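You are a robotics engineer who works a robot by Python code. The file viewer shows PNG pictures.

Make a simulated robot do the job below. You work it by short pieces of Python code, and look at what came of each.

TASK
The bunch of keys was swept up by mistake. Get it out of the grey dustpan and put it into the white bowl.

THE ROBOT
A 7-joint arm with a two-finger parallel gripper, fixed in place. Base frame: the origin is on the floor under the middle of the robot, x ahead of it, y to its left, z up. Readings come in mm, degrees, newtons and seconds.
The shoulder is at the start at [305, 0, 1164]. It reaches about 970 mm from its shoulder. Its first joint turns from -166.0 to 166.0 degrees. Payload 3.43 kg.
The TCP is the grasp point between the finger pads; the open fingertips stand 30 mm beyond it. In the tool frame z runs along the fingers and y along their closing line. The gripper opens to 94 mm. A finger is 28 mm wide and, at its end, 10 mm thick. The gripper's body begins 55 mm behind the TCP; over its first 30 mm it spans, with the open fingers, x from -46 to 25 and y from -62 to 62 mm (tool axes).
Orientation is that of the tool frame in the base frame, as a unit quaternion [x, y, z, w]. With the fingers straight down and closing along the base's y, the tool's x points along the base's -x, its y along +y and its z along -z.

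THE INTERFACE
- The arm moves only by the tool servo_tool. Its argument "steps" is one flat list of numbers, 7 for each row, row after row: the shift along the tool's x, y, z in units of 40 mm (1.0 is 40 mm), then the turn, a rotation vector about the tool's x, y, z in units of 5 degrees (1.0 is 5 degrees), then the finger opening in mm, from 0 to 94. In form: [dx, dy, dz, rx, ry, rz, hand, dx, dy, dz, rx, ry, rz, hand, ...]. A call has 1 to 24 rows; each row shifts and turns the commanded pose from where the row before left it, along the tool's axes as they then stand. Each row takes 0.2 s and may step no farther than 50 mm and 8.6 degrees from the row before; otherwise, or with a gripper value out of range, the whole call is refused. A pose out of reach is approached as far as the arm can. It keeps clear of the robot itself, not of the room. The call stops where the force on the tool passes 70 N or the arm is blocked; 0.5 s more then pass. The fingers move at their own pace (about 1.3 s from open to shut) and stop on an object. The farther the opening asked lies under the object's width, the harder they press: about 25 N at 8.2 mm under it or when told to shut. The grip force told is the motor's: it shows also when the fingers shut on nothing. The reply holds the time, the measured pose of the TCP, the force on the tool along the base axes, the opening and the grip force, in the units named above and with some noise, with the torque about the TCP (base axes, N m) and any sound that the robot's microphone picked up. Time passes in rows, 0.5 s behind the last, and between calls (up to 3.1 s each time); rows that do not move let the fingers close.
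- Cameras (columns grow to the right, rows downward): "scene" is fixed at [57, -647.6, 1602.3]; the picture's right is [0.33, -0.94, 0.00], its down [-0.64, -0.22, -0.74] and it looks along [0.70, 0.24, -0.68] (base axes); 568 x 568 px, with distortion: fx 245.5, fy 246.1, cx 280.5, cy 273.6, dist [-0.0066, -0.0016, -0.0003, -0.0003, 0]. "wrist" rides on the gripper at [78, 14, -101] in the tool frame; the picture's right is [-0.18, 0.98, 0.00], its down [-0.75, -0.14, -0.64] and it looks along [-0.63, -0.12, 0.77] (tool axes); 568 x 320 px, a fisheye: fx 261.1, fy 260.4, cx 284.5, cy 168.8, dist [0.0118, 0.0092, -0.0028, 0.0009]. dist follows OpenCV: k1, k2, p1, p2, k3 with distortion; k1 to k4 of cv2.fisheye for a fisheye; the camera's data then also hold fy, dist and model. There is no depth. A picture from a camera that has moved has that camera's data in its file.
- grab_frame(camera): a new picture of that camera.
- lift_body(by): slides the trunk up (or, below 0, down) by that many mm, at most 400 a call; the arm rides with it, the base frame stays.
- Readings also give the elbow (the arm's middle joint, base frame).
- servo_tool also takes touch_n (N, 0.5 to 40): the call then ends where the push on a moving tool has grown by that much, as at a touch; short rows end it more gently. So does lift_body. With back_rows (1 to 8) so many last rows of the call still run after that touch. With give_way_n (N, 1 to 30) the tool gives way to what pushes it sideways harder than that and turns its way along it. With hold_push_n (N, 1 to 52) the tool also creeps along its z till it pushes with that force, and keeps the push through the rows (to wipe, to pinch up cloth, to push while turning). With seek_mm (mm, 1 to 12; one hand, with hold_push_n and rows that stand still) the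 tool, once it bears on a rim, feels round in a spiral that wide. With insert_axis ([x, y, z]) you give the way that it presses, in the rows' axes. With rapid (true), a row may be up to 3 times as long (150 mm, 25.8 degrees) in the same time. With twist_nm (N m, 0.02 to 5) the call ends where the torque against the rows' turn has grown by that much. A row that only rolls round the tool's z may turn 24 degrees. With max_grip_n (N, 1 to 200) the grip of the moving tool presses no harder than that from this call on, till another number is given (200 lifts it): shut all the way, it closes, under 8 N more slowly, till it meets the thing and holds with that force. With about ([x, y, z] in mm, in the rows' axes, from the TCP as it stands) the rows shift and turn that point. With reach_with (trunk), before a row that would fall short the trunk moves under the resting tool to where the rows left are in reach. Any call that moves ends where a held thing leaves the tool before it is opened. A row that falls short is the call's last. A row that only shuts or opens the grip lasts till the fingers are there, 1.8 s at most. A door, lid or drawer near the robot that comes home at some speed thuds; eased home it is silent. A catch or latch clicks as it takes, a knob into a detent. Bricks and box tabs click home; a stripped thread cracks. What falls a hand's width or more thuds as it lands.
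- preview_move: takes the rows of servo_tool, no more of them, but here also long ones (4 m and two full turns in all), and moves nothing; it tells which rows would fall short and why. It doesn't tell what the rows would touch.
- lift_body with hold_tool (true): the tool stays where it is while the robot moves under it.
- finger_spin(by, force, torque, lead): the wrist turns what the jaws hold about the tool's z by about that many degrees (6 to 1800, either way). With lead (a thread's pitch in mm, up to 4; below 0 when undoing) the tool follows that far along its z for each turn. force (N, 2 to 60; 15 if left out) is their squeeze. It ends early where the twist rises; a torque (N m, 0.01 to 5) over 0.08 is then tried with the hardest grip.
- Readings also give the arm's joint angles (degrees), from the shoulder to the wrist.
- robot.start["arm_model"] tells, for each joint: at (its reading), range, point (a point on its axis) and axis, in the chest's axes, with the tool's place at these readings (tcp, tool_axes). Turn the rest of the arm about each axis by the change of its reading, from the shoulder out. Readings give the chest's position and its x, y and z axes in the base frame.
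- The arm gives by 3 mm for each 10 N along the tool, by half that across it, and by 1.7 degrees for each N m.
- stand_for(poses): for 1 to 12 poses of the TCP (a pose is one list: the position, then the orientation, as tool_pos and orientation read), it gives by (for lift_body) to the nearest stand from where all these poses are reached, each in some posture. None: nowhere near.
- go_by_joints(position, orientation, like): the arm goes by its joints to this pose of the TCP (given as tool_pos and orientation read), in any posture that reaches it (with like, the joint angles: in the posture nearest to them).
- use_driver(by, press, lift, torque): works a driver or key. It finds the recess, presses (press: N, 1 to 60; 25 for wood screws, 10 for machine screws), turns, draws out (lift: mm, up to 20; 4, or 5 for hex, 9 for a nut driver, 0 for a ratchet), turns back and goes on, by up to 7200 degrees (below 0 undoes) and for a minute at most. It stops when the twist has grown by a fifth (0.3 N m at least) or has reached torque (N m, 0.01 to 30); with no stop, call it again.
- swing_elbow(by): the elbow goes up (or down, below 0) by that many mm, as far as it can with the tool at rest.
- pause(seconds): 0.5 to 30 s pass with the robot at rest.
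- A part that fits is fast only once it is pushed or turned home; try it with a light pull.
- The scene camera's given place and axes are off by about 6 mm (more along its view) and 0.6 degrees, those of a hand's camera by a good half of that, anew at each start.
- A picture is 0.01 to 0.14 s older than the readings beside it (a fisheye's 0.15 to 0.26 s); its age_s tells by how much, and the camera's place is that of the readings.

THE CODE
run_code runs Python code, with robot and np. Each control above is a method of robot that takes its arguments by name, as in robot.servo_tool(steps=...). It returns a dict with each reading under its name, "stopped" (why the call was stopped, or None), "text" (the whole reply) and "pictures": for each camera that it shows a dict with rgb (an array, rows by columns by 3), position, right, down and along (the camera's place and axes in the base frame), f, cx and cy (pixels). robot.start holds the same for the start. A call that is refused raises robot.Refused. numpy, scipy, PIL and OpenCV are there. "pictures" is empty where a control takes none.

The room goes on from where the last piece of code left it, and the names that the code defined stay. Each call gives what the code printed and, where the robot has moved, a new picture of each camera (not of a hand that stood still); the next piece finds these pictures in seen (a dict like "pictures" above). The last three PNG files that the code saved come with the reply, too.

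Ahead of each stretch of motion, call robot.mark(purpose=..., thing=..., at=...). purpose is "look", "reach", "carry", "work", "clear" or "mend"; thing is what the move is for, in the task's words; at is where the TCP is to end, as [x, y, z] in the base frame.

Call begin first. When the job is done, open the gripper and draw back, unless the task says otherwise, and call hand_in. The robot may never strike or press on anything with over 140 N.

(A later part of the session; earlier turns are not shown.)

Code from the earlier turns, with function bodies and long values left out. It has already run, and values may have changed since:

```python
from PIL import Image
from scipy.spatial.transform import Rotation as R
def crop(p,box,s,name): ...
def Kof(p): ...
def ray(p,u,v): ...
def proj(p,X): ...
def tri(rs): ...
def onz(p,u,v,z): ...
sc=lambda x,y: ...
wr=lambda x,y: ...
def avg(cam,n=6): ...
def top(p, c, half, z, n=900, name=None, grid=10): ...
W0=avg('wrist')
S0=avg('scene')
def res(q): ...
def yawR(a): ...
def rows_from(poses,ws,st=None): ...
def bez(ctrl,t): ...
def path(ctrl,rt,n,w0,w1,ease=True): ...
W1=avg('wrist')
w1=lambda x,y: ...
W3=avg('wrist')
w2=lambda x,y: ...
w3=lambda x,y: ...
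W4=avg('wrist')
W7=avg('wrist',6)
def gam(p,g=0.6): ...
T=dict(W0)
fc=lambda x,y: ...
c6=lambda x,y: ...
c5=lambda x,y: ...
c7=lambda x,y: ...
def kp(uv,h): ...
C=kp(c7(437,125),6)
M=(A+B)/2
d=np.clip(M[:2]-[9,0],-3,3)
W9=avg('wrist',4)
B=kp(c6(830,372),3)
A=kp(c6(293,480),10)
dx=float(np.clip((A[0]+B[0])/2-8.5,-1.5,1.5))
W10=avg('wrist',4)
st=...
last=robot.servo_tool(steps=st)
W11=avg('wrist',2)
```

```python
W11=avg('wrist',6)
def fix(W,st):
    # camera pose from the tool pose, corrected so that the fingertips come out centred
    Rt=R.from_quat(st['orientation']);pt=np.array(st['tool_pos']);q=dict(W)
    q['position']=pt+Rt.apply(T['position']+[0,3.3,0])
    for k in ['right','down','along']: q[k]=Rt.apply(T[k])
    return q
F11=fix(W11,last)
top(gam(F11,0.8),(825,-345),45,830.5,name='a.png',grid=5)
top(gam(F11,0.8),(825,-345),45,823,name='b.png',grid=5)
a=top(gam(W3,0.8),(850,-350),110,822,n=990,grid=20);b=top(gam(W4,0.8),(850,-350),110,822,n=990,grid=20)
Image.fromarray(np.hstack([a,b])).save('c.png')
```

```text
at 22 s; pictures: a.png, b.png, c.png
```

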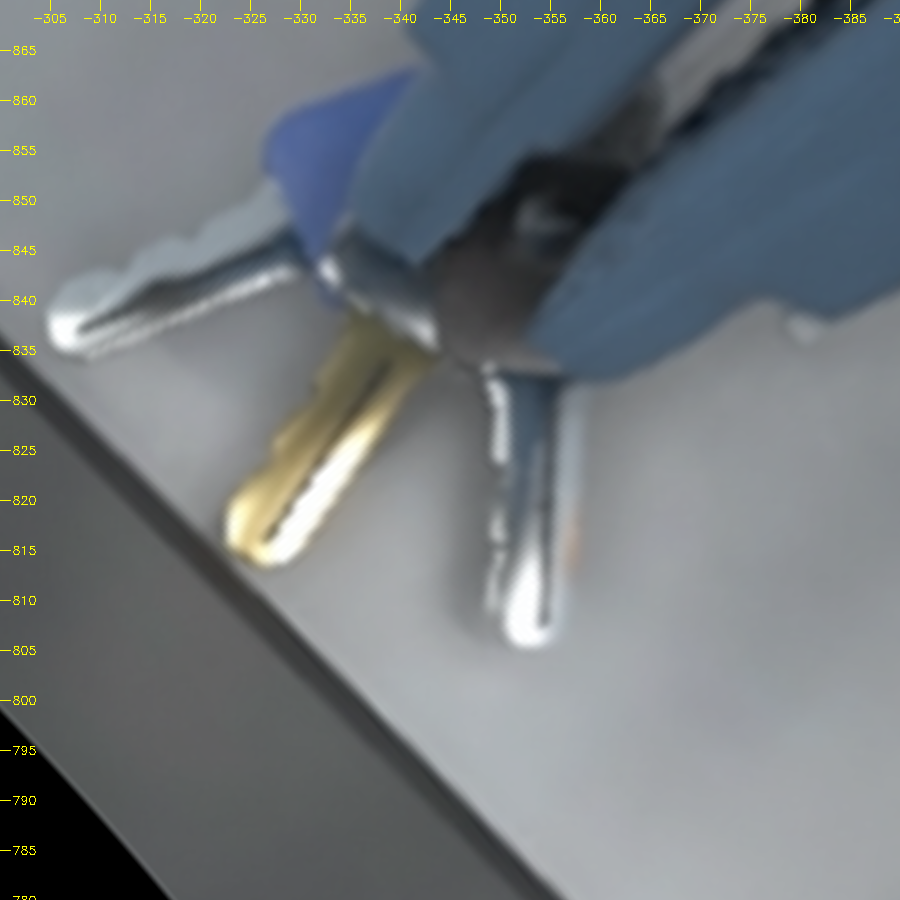

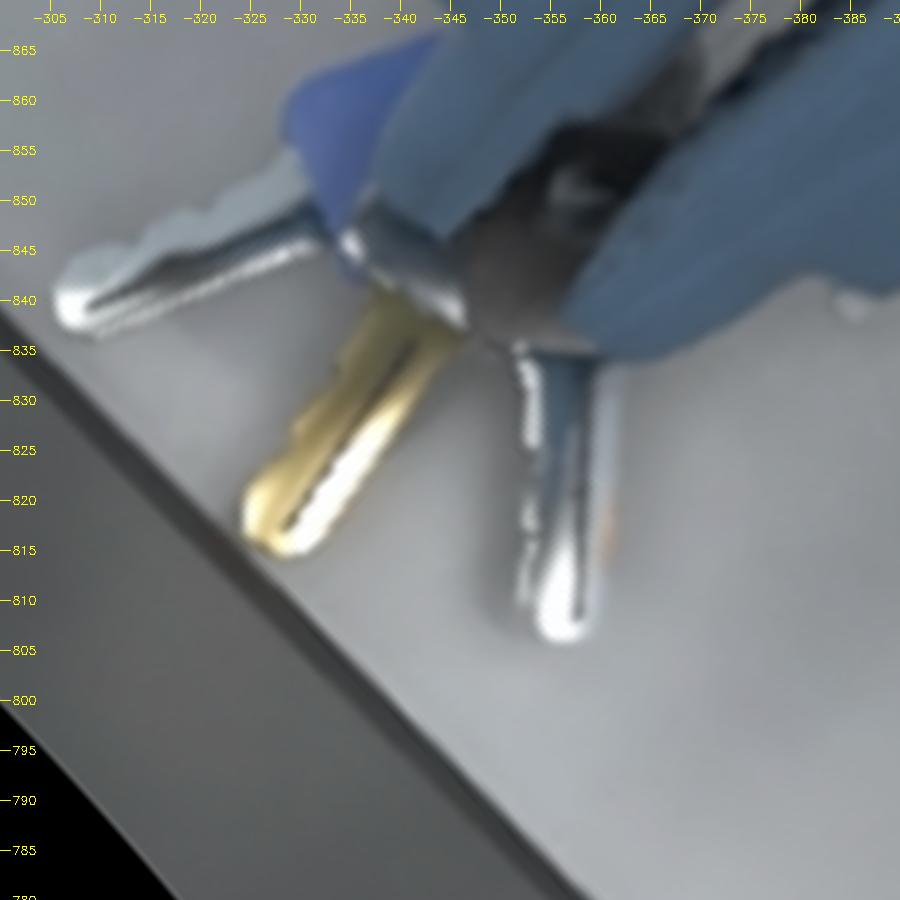

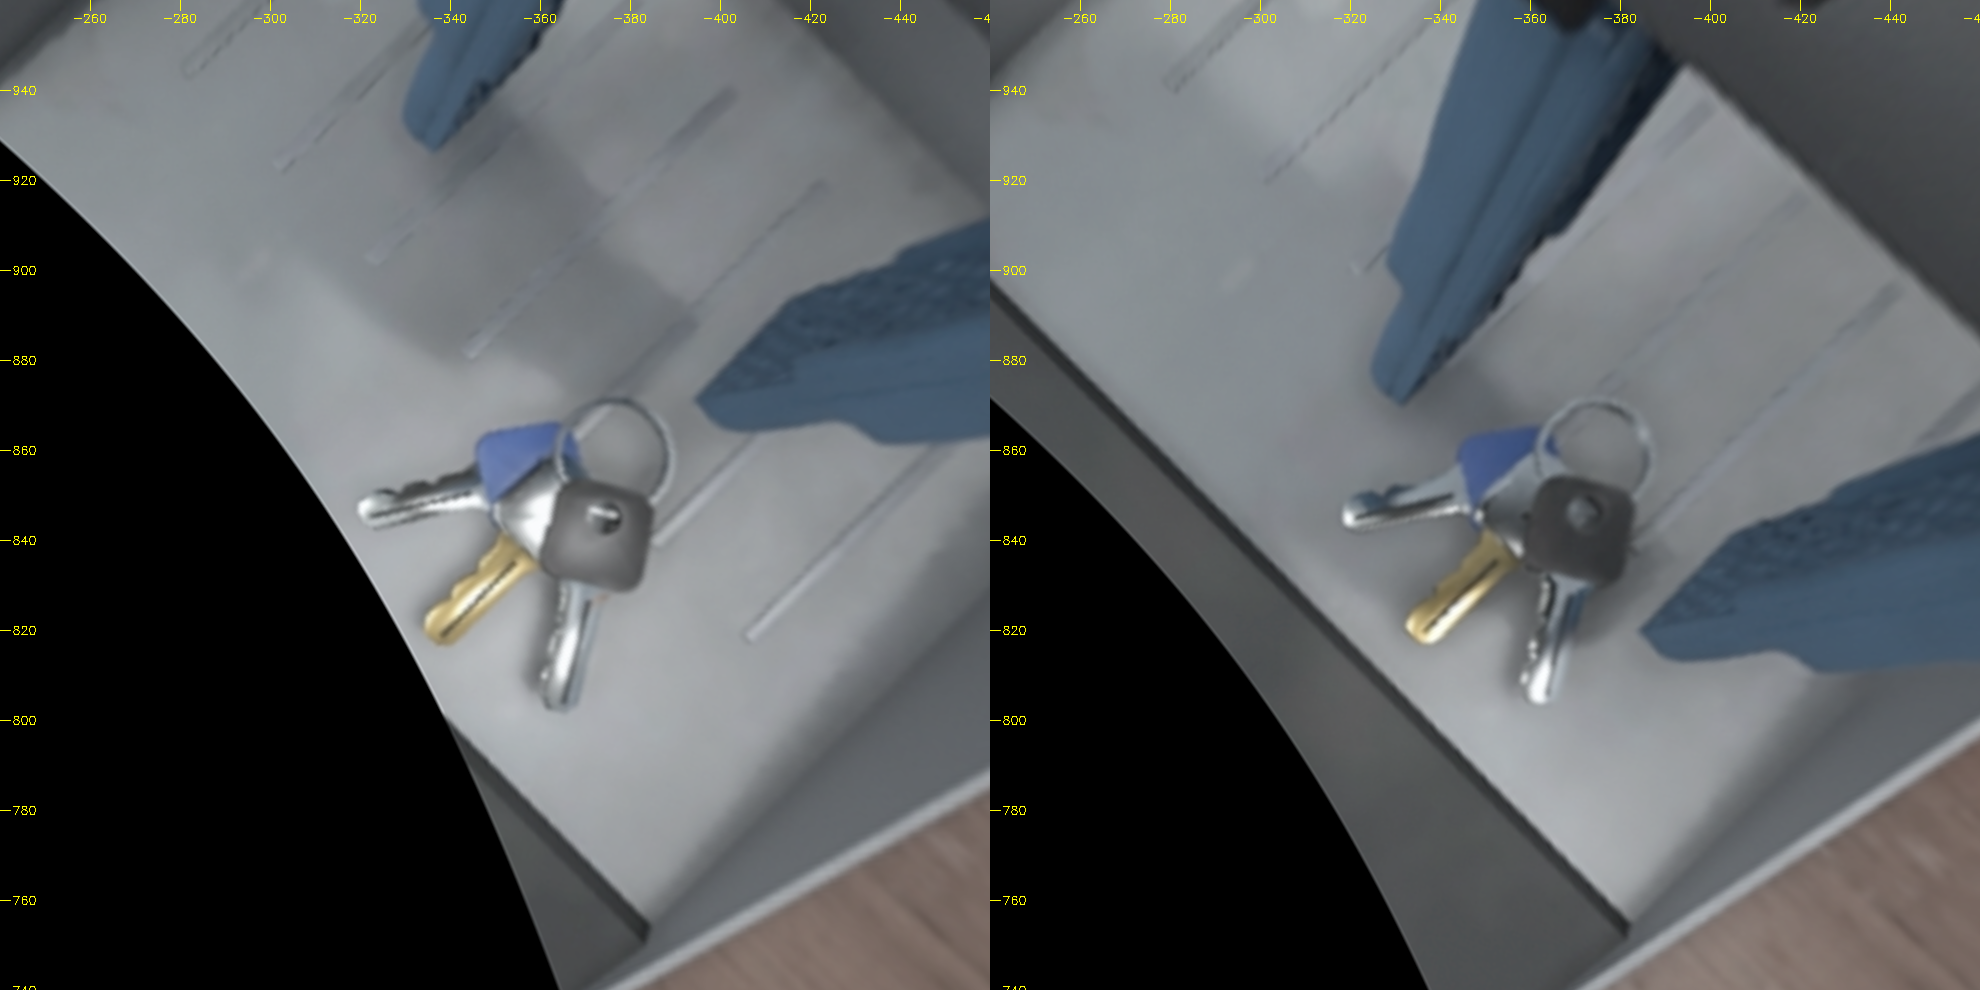

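```python
RH=yawR(-2)*R.from_euler('y',8,degrees=True)
def tcp_for(tip,r): return np.array(tip,float)-r.apply([0,0,30])
G=tcp_for((806.5,-353.0,825.5),RH);print(G)
robot.mark(purpose="mend",thing="bunch of keys",at=[float(x) for x in G])
p=np.array(last['tool_pos']);U=G+[0,0,14]
st=path([p+[0,0,14],U+[0,0,8],U],RH,9,15,15)
print(robot.preview_move(steps=st)['text'])
last=robot.servo_tool(steps=st);print(last['text'])
W12=avg('wrist',6);F12=fix(W12,last)
crop(gam(W12,0.7),(200,50,360,210),7,'b.png')
top(gam(F12,0.8),(825,-345),45,830.5,name='a.png',grid=5);
```

```text
[ 810.7 -353.1  855.2]
every row is in reach
time: 24.7
tool_pos: [810.3, -351.5, 868.3]
orientation: [0.017, 0.997, 0.002, -0.069]
ft_force: [0.7, 0.3, -0.6]
torque: [0.03, -0.01, -0.02]
width: 14.8
grasp_force: 0.0
joint angles: [69.6, 84.0, -95.3, 76.9, 86.6, -91.1, 9.8]
elbow: [481.5, -365.2, 1118.3]
joints allow a turn about the tool's z of: [160.0, -180.0]
trunk travel left (down, up): [-279.0, 211.0]
chest position: [306.3, -1.0, 1162.2]
chest axes: [[1.0, 0.0, -0.0015], [0.0, 1.0, 0.0007], [0.0015, -0.0007, 1.0]]
at 25 s; pictures: scene, wrist, b.png, a.png
```

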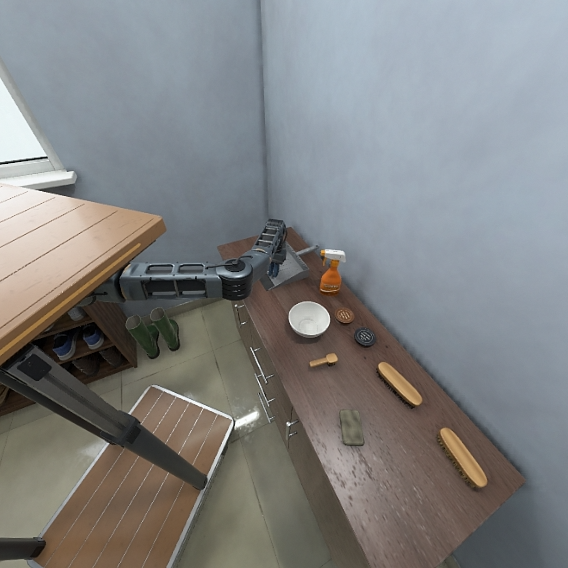

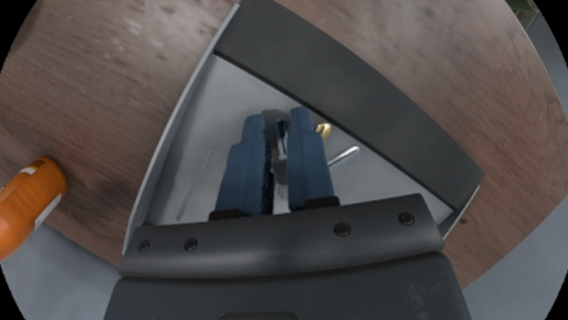

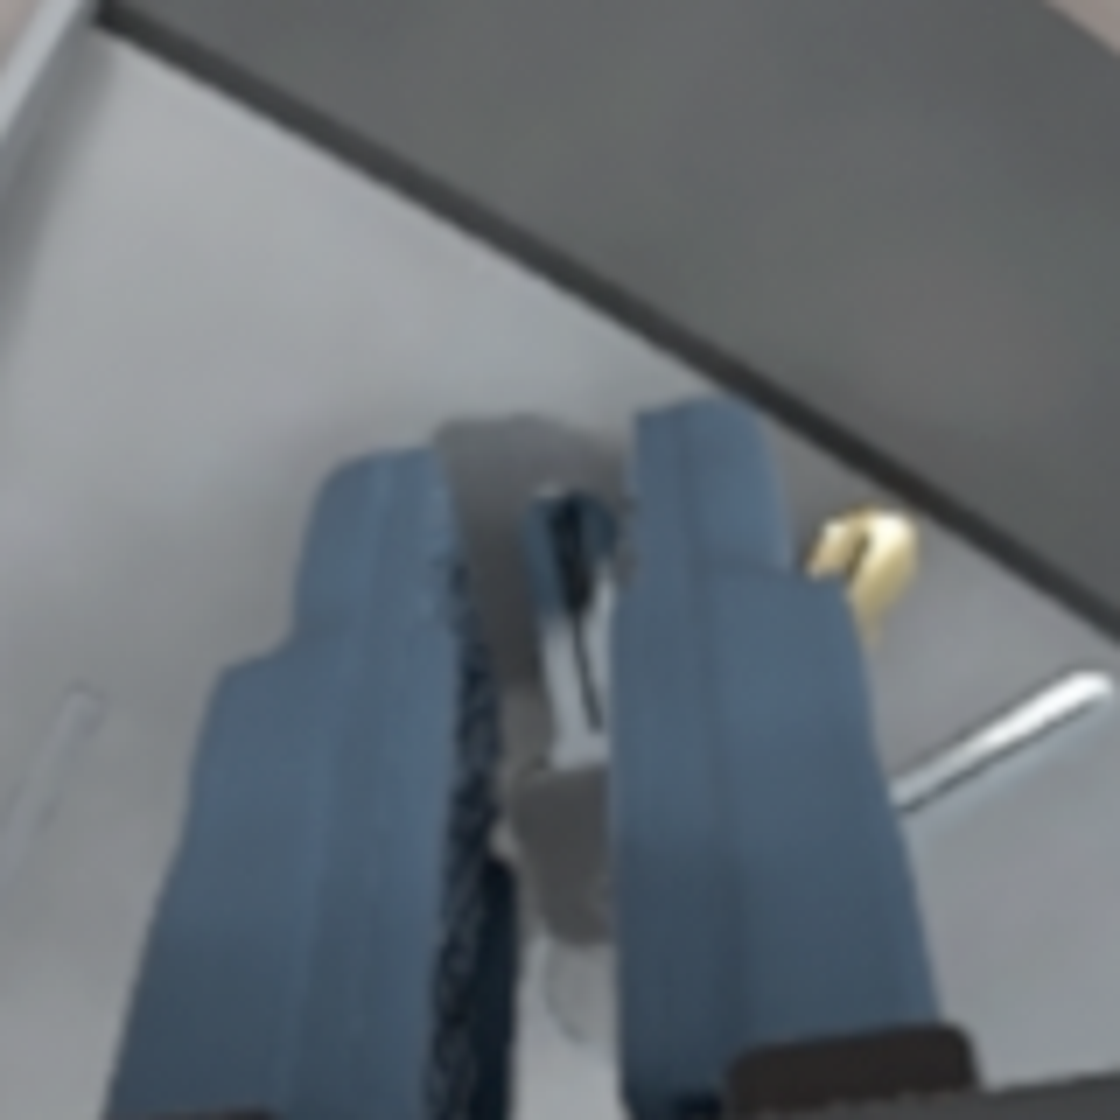

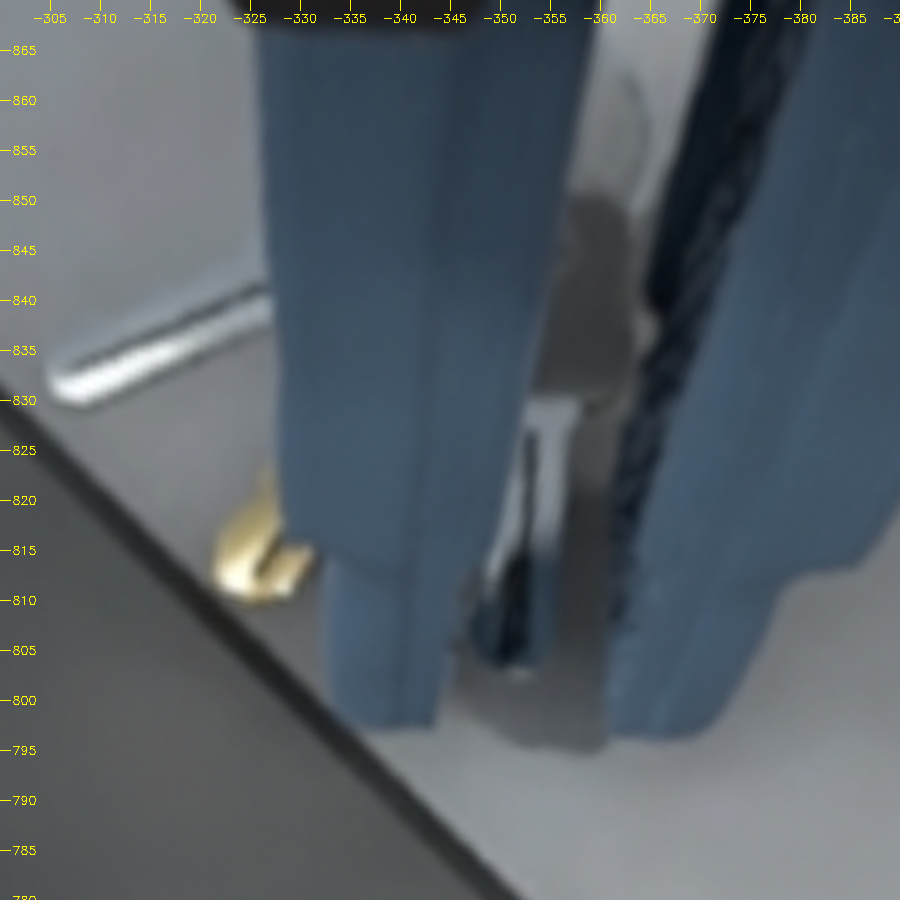

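```python
Rt=R.from_quat(last['orientation'])
st=[]
for dxy,dz in [((-1.2,-0.6),2),((-0.8,-0.4),2.5),((0,0),2.5),((0,0),2)]+[((0,0),1.2)]*7:
    st+=[float(x) for x in Rt.inv().apply([dxy[0],dxy[1],-dz])/40]+[0,0,0,15]
last=robot.servo_tool(steps=st,touch_n=3);print(last['text'])
W13=avg('wrist',4);F13=fix(W13,last)
crop(gam(W13,0.7),(200,50,360,210),7,'b.png')
top(gam(F13,0.7),(825,-345),45,830.5,name='a.png',grid=5);
```

```text
time: 27.1
tool_pos: [810.3, -353.0, 855.1]
orientation: [0.019, 0.997, 0.001, -0.069]
ft_force: [-0.3, 1.2, 0.1]
torque: [-0.03, -0.01, 0.01]
width: 14.8
grasp_force: 0.0
joint angles: [69.8, 82.9, -95.8, 76.5, 85.7, -90.5, 9.5]
elbow: [479.0, -364.9, 1110.1]
joints allow a turn about the tool's z of: [160.0, -180.0]
trunk travel left (down, up): [-279.0, 211.0]
chest position: [306.4, -1.0, 1162.2]
chest axes: [[1.0, 0.0, -0.0015], [0.0, 1.0, 0.0008], [0.0015, -0.0008, 1.0]]
stopped in row 9: the force on the tool changed by as much as was asked; the commanded pose now lies on the row's line, as far along as the tool got
at 27 s; pictures: scene, wrist, b.png, a.png
```

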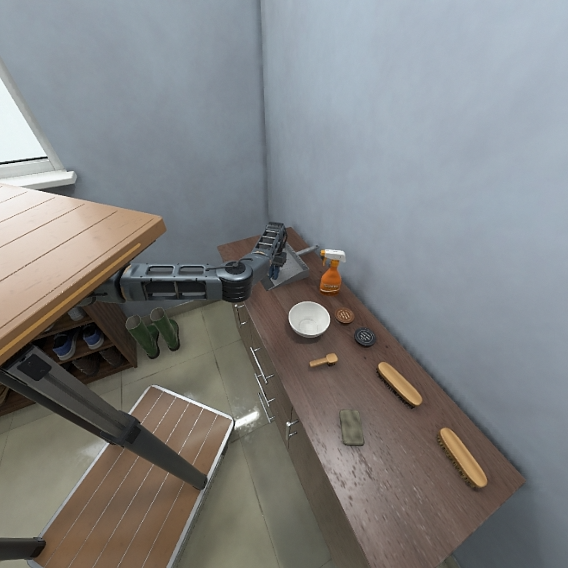

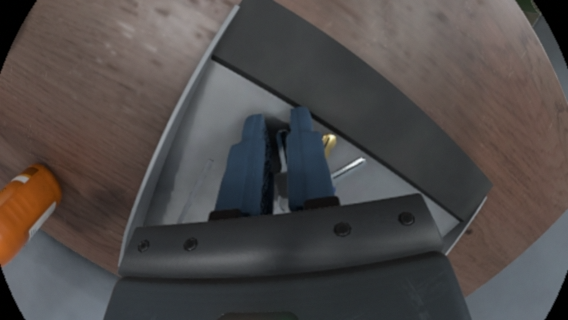

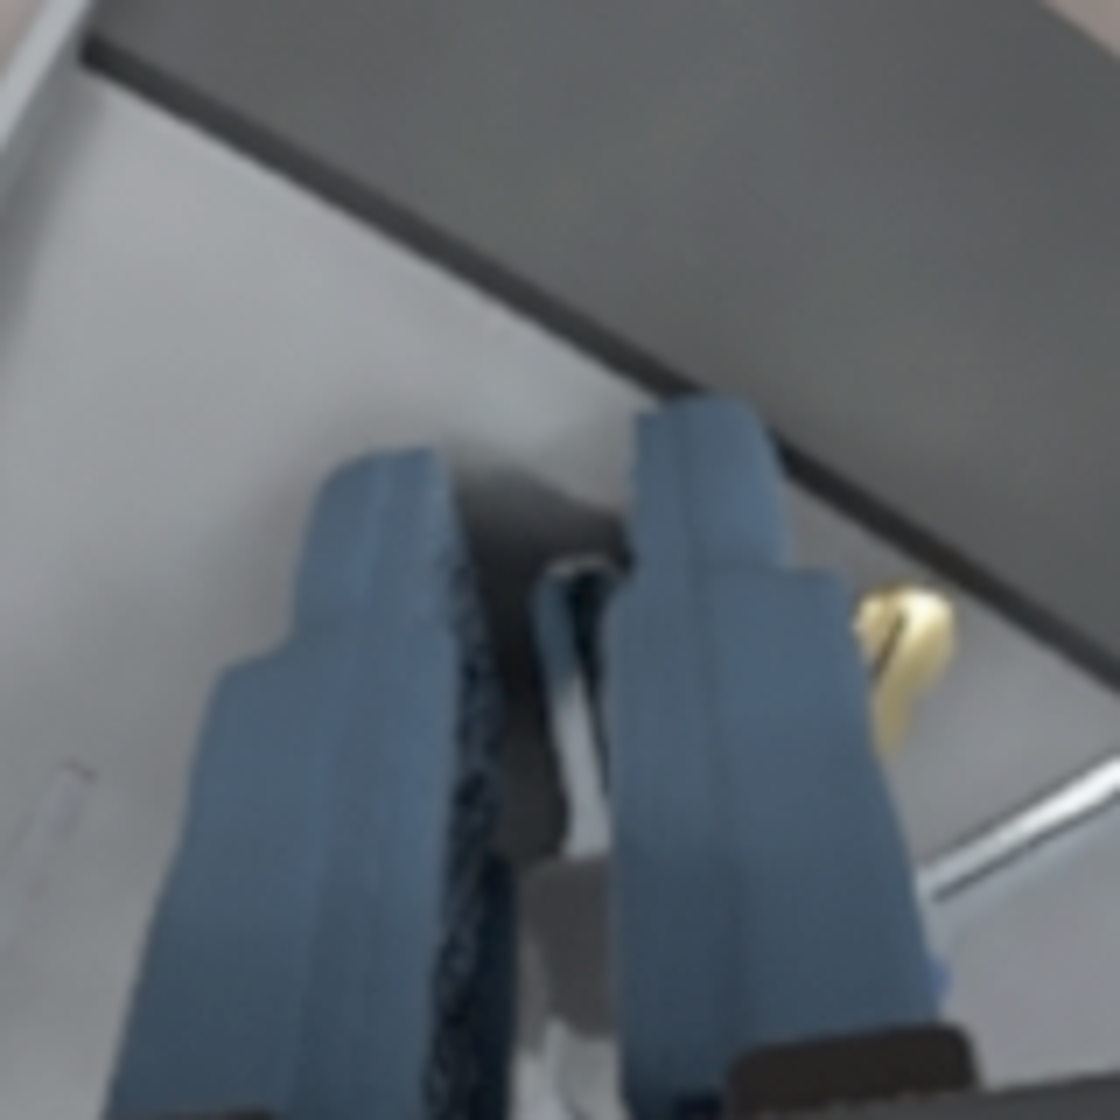

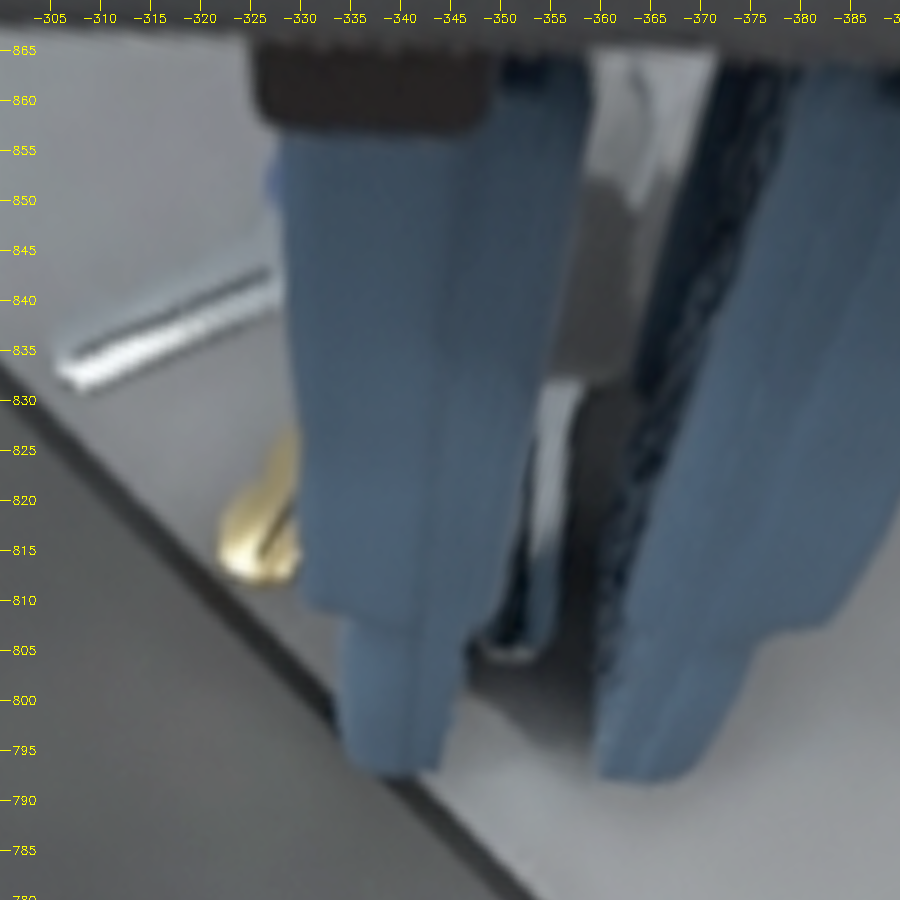

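```python
last=robot.servo_tool(steps=[0,0,0,0,0,0,0]*3,max_grip_n=12);print(last['text'])
W14=avg('wrist',1)
crop(gam(W14,0.7),(200,50,380,230),6,'b.png')
```

```text
time: 28.7
tool_pos: [810.2, -352.8, 855.4]
orientation: [0.018, 0.997, 0.002, -0.07]
ft_force: [0.4, 0.6, 0.8]
mean force: [-0.11, -0.06, -0.04]
torque: [0.0, 0.03, -0.01]
width: 7.5
grasp_force: 17.5
joint angles: [69.7, 82.9, -95.7, 76.4, 85.8, -90.7, 9.5]
elbow: [482.8, -359.8, 1110.5]
joints allow a turn about the tool's z of: [160.0, -180.0]
trunk travel left (down, up): [-279.0, 211.0]
chest position: [306.4, -1.0, 1162.2]
chest axes: [[1.0, 0.0, -0.0015], [0.0, 1.0, 0.0008], [0.0015, -0.0008, 1.0]]
at 29 s; pictures: scene, wrist, b.png
```

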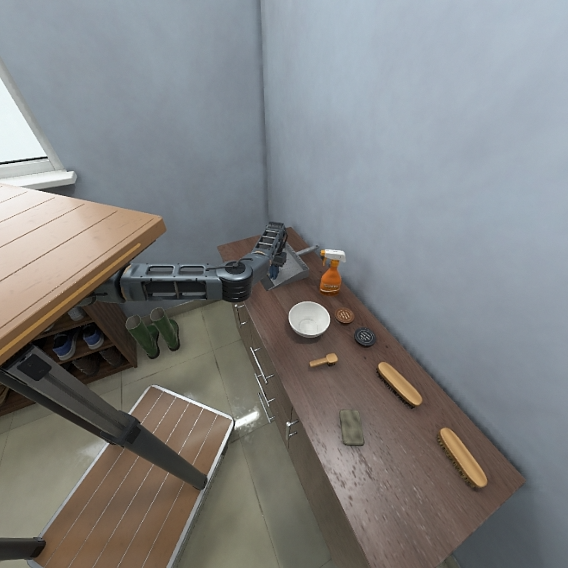

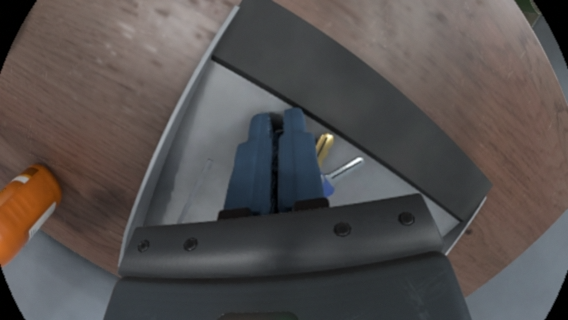

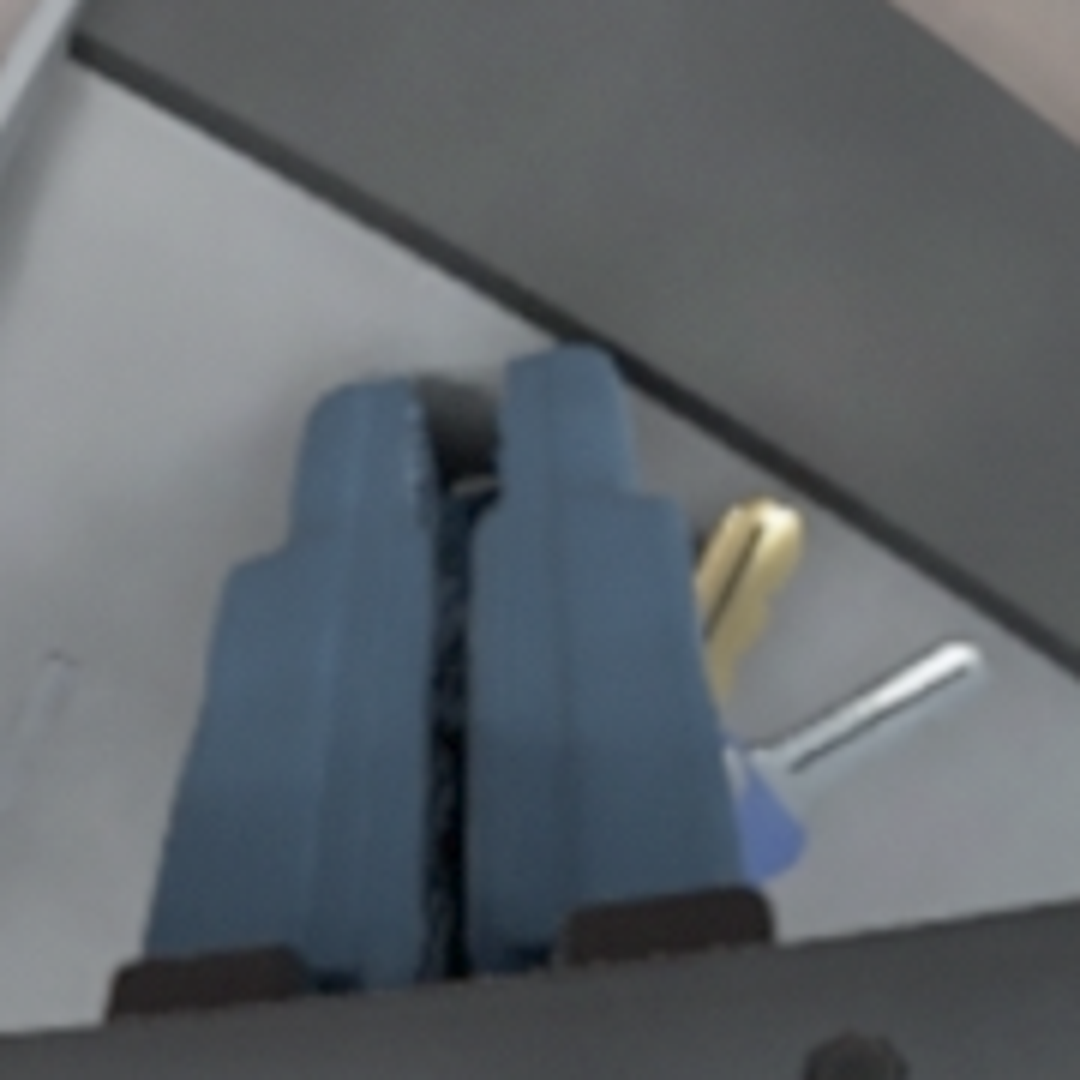

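```python
robot.mark(purpose="carry",thing="bunch of keys",at=[580,-560,865])
Rt=R.from_quat(last['orientation'])
st=[]
for dz in [1.5,3,5,8,10,8,4]: st+=[float(x) for x in Rt.inv().apply([0,0,dz])/40]+[0,0,0,0]
last=robot.servo_tool(steps=st);print(last['text'])
W15=last['pictures'].get('wrist') or avg('wrist',1)
crop(gam(W15,0.7),(200,50,380,230),6,'b.png')
```

```text
time: 30.5
tool_pos: [808.8, -352.7, 893.4]
orientation: [0.018, 0.997, 0.002, -0.07]
ft_force: [0.5, 0.3, -1.2]
torque: [0.03, 0.03, 0.02]
width: 7.5
grasp_force: 17.2
joint angles: [70.2, 85.3, -93.0, 77.7, 87.5, -93.9, 9.9]
elbow: [478.8, -365.6, 1130.4]
joints allow a turn about the tool's z of: [160.0, -180.0]
trunk travel left (down, up): [-279.0, 211.0]
chest position: [306.3, -1.0, 1162.2]
chest axes: [[1.0, 0.0, -0.0015], [0.0, 1.0, 0.0008], [0.0015, -0.0008, 1.0]]
at 31 s; pictures: scene, wrist, b.png
```

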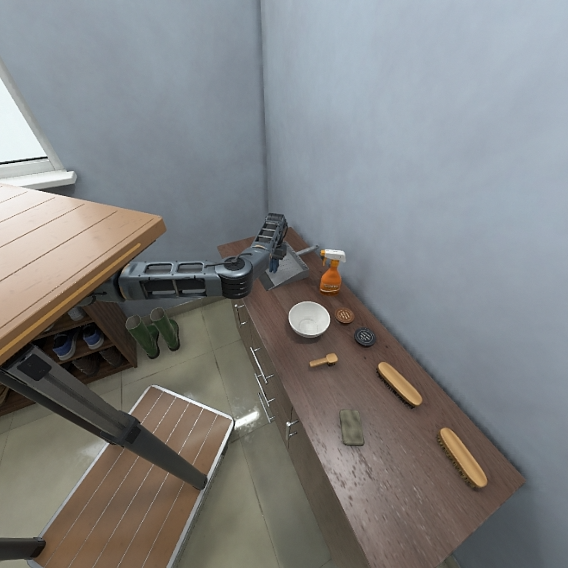

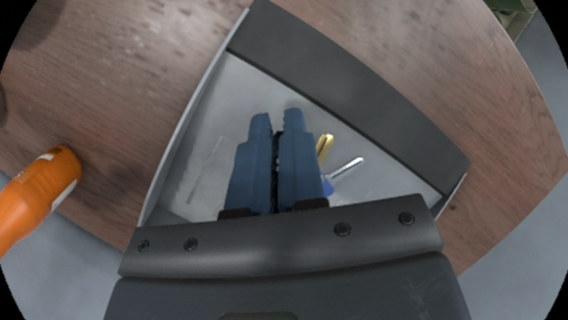

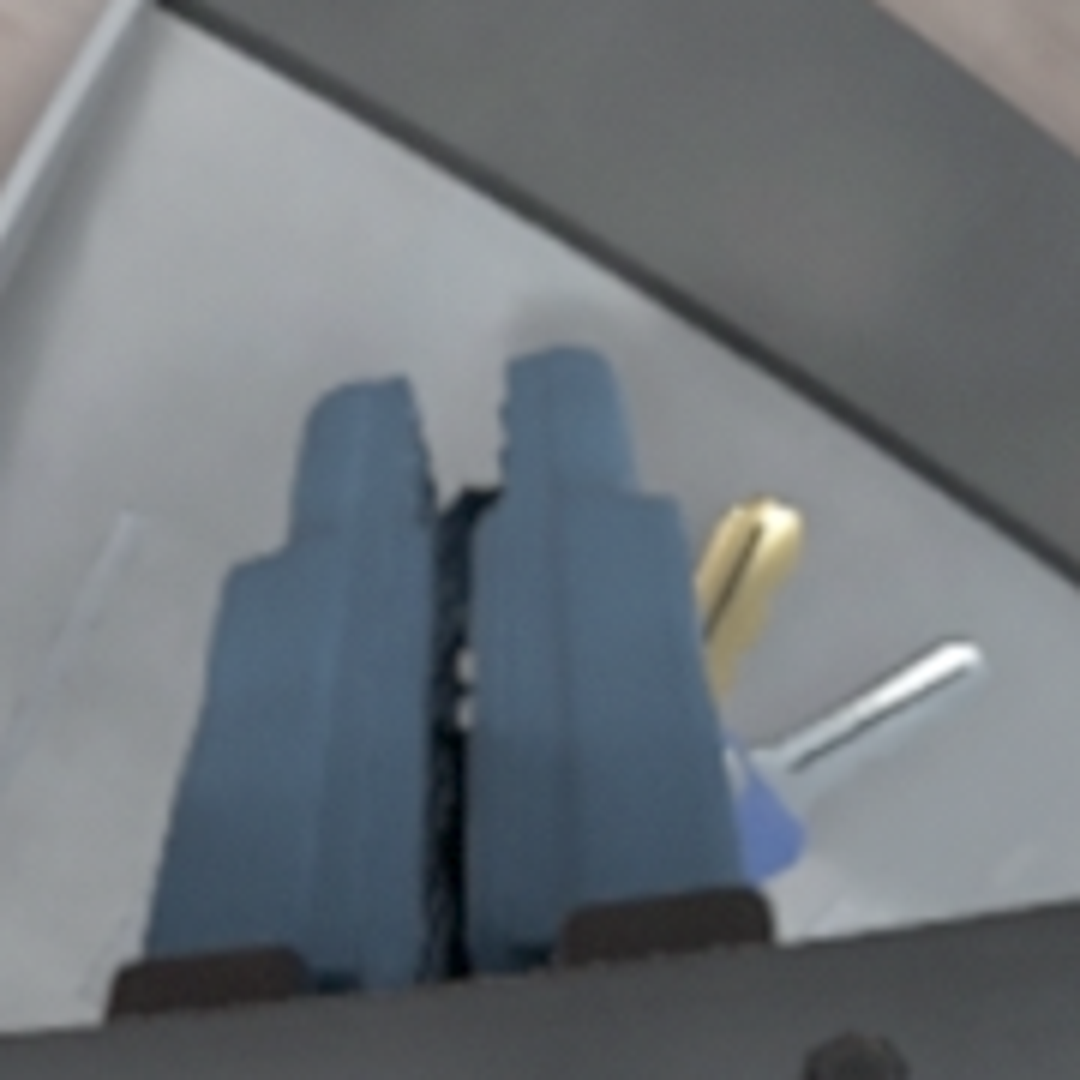

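```python
ims=[np.array(Image.fromarray(W['rgb']).crop((0,80,70,260)).resize((420,1080),Image.BICUBIC)) for W in (W1,W4,W7)]
ims.append(np.array(Image.fromarray(W0['rgb']).crop((0,0,70,180)).resize((420,1080),Image.BICUBIC)))
Image.fromarray(np.hstack(ims)).save('a.png')
Image.fromarray(np.vstack([np.hstack([top(W,(620,-560),130,z,n=480,grid=40) for W in (W0,W1,W7,S0)]) for z in (880,895)])).save('b.png')
```

```text
at 31 s; pictures: a.png, b.png
```

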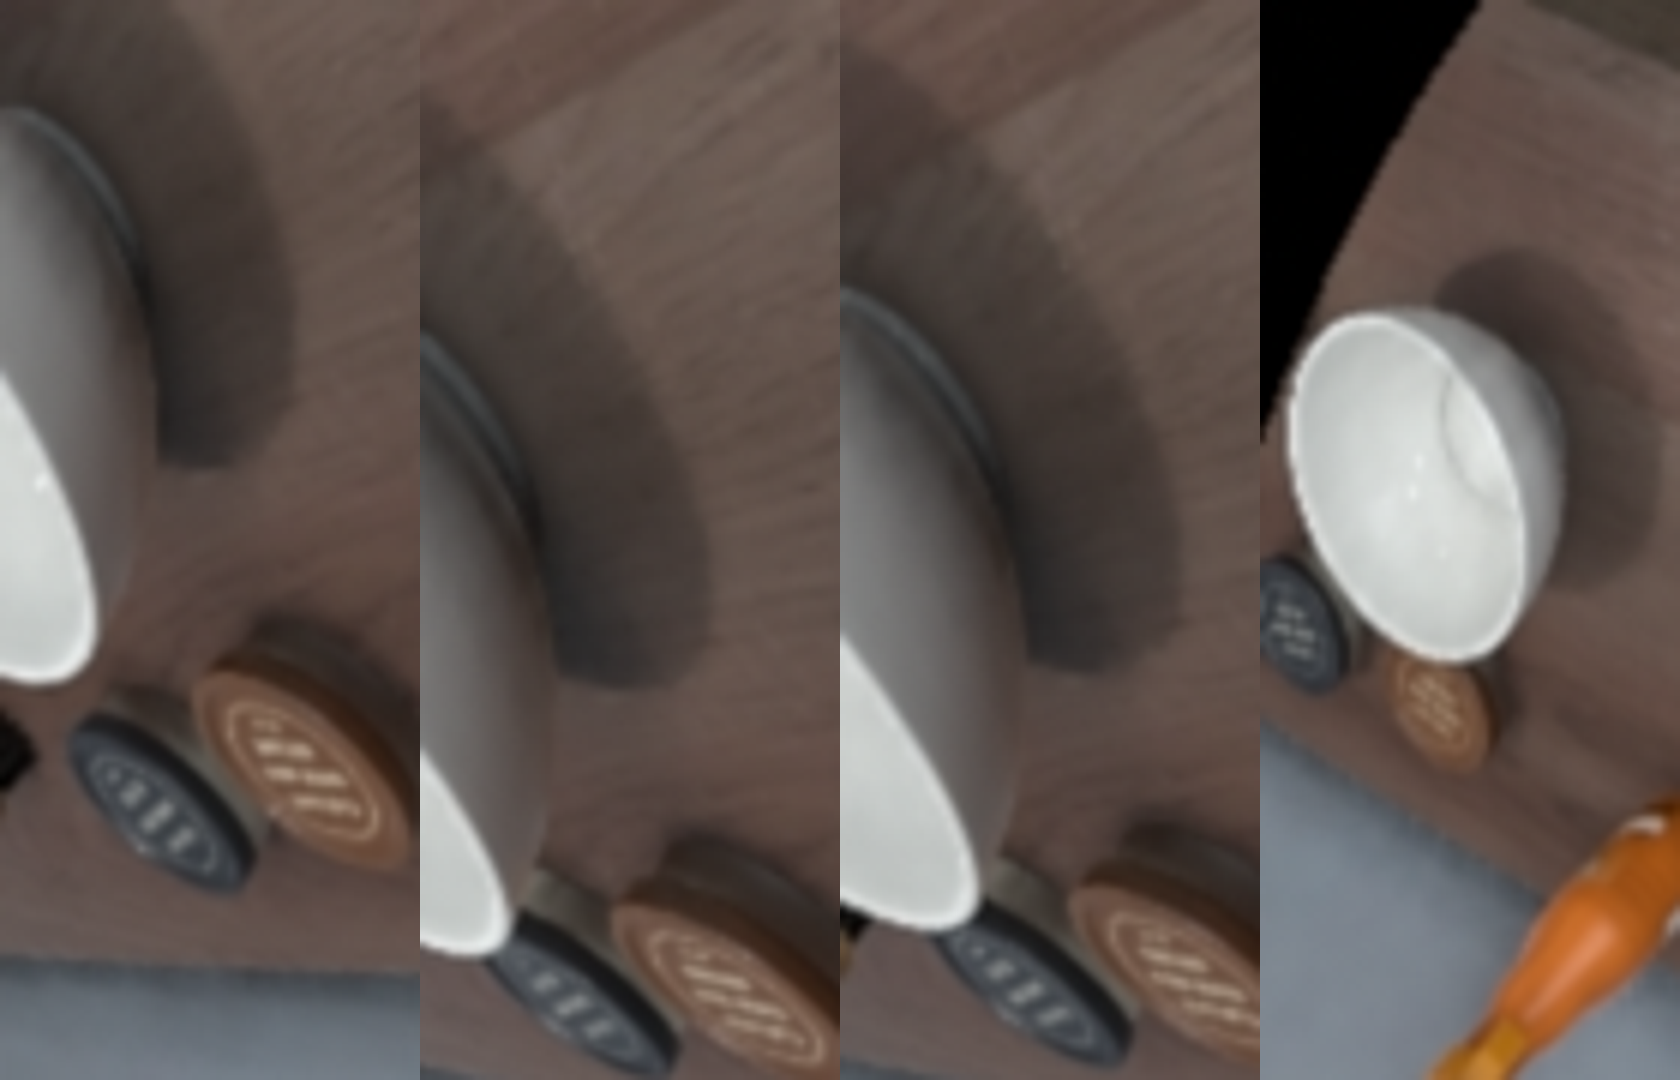

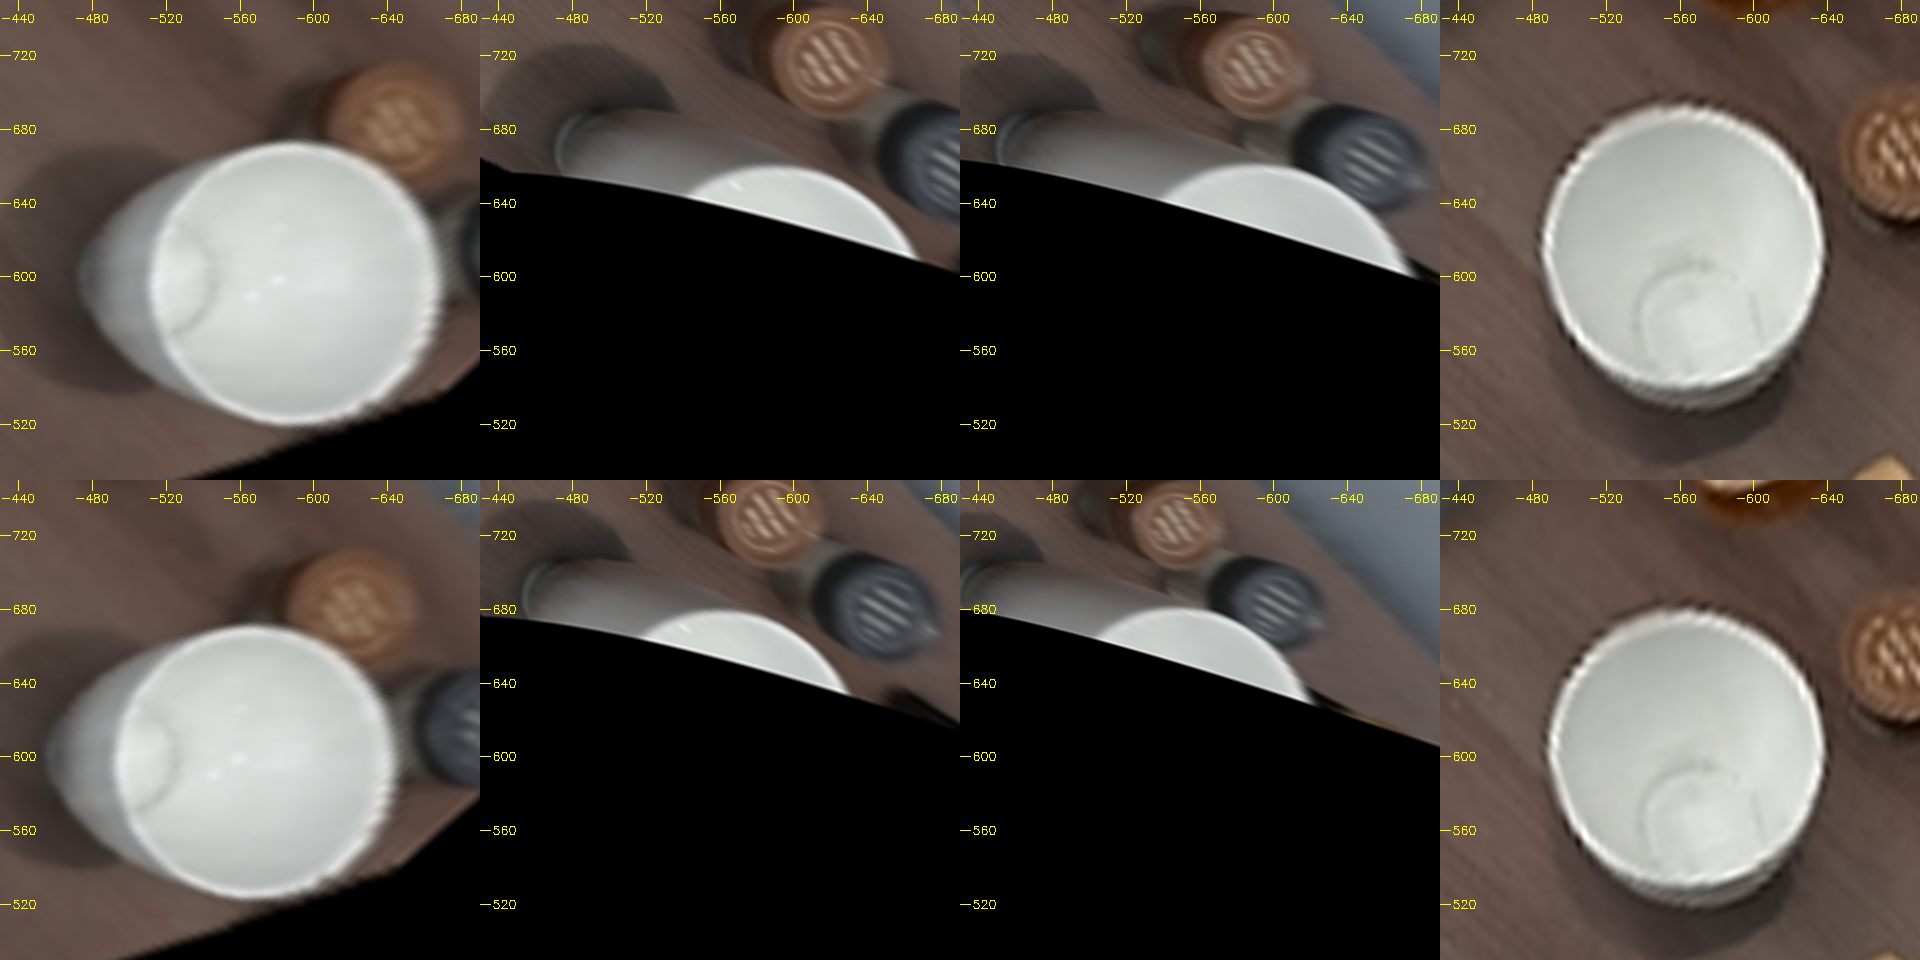

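```python
robot.mark(purpose="carry",thing="bunch of keys",at=[576,-579,862])
st=path([(805,-353,965),(690,-440,975),(576,-579,985),(576,-579,935)],RH,18,0,0)
pv=robot.preview_move(steps=st)['text'];print(pv)
if 'every row' in pv:
    last=robot.servo_tool(steps=st);print(last['text'])
    W16=avg('wrist',2);F16=fix(W16,last)
    Image.fromarray(np.hstack([top(F16,(598,-575),100,z,n=800,grid=20) for z in (886,828)])).save('a.png')
```

```text
every row is in reach
time: 34.5
tool_pos: [575.0, -579.9, 935.2]
orientation: [0.019, 0.997, -0.001, -0.069]
ft_force: [-0.2, -0.6, -0.4]
torque: [0.02, 0.0, 0.01]
width: 7.5
grasp_force: 17.5
joint angles: [97.8, 89.3, -92.0, 75.0, 86.8, -95.1, -20.8]
elbow: [288.3, -402.7, 1154.2]
joints allow a turn about the tool's z of: [190.0, -150.0]
trunk travel left (down, up): [-279.0, 211.0]
chest position: [305.7, -1.2, 1159.8]
chest axes: [[1.0, -0.0001, -0.0012], [0.0001, 1.0, 0.0011], [0.0012, -0.0011, 1.0]]
at 35 s; pictures: scene, wrist, a.png
```

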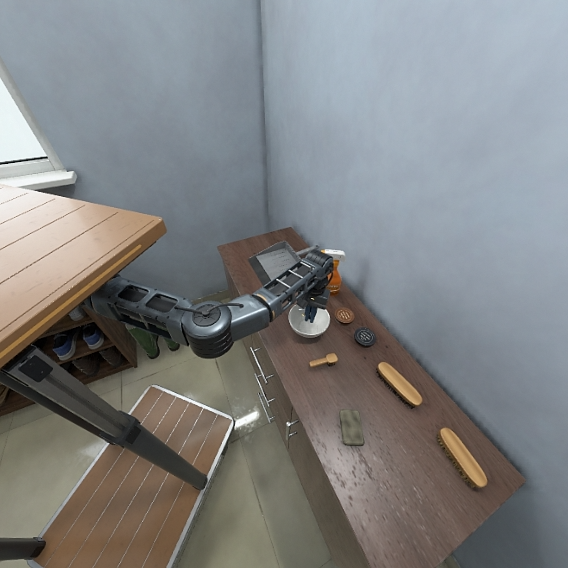

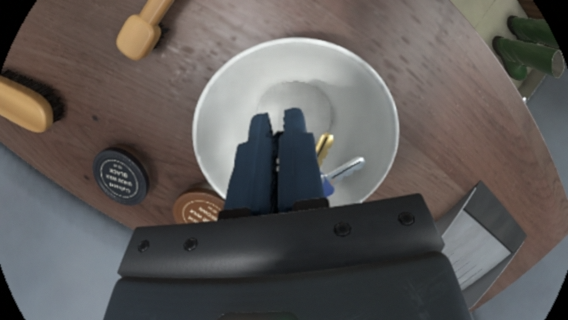

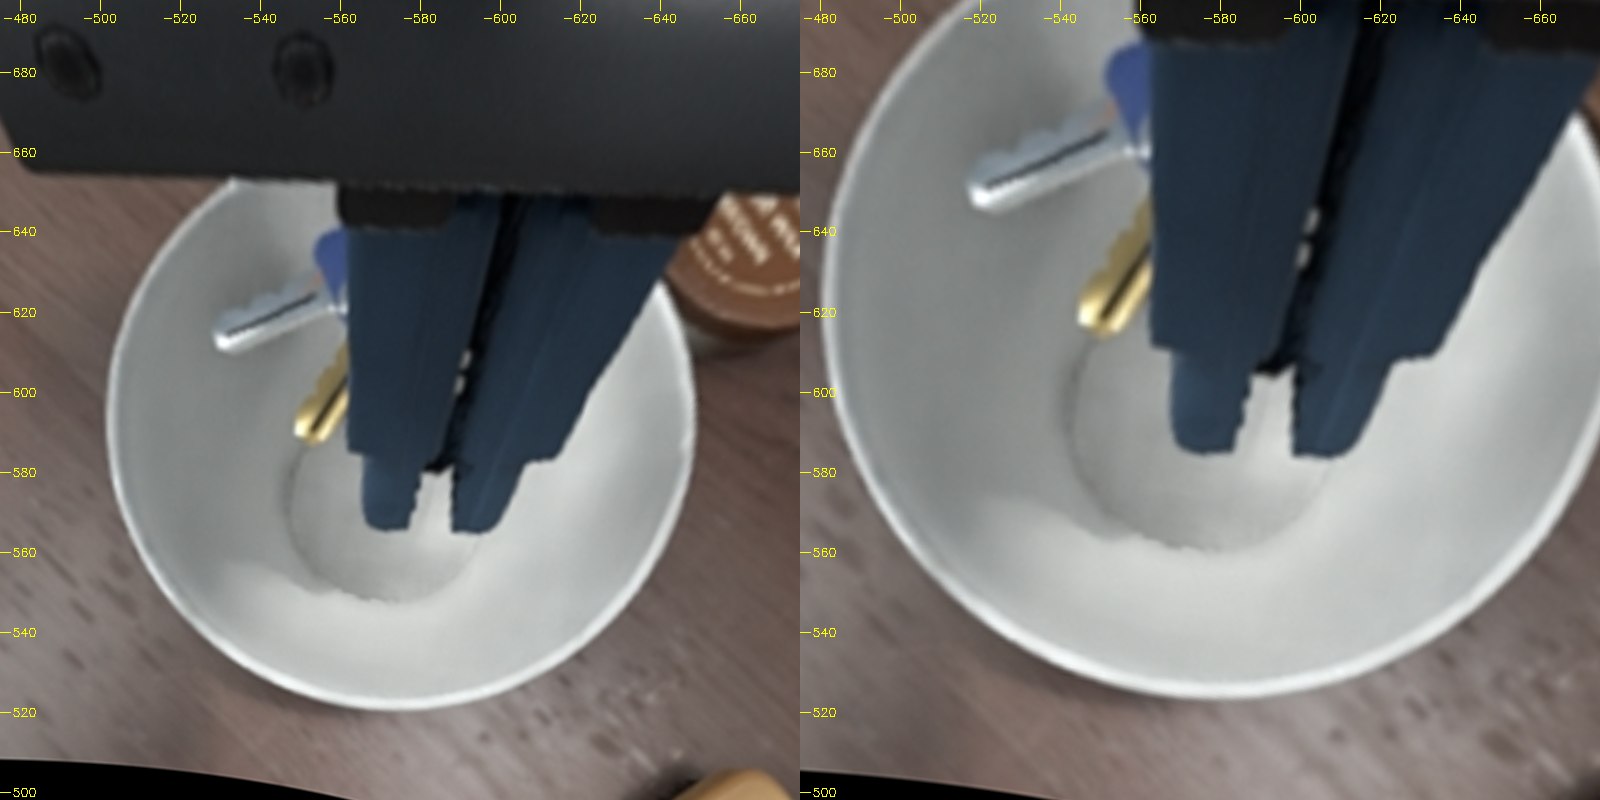

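```python
last=robot.servo_tool(steps=path([(574.5,-581,874)],RH,6,0,0));print(last['text'])
if not last['stopped']:
    Rt=R.from_quat(last['orientation']);st=[]
    for dz in [2]*11: st+=[float(x) for x in Rt.inv().apply([0,0,-dz])/40]+[0,0,0,0]
    last=robot.servo_tool(steps=st,touch_n=2);print(last['text'])
W17=avg('wrist',1)
crop(gam(W17,0.9),(200,50,380,230),6,'b.png')
```

```text
time: 36.0
tool_pos: [574.7, -580.3, 875.7]
orientation: [0.014, 0.997, -0.001, -0.07]
ft_force: [0.5, -0.7, -0.8]
torque: [-0.01, 0.02, 0.0]
width: 7.5
grasp_force: 16.8
joint angles: [97.3, 83.5, -94.4, 73.2, 81.9, -91.2, -21.8]
elbow: [292.8, -403.2, 1121.9]
joints allow a turn about the tool's z of: [190.0, -150.0]
trunk travel left (down, up): [-279.0, 211.0]
chest position: [306.7, -1.3, 1169.3]
chest axes: [[1.0, 0.0, -0.0012], [0.0, 1.0, 0.0011], [0.0012, -0.0011, 1.0]]
time: 37.5
tool_pos: [574.9, -581.3, 870.6]
orientation: [0.014, 0.997, -0.001, -0.07]
ft_force: [-0.7, 0.5, -0.5]
torque: [-0.01, 0.03, 0.03]
width: 7.5
grasp_force: 17.5
joint angles: [97.1, 83.0, -94.5, 72.9, 81.5, -90.9, -21.9]
elbow: [293.1, -401.1, 1118.4]
joints allow a turn about the tool's z of: [200.0, -150.0]
trunk travel left (down, up): [-286.0, 204.0]
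chest position: [306.7, -1.3, 1169.3]
chest axes: [[1.0, 0.0, -0.0012], [0.0, 1.0, 0.0011], [0.0012, -0.0011, 1.0]]
stopped in row 5: the force on the tool changed by as much as was asked; the commanded pose now lies on the row's line, as far along as the tool got
at 37 s; pictures: scene, wrist, b.png
```

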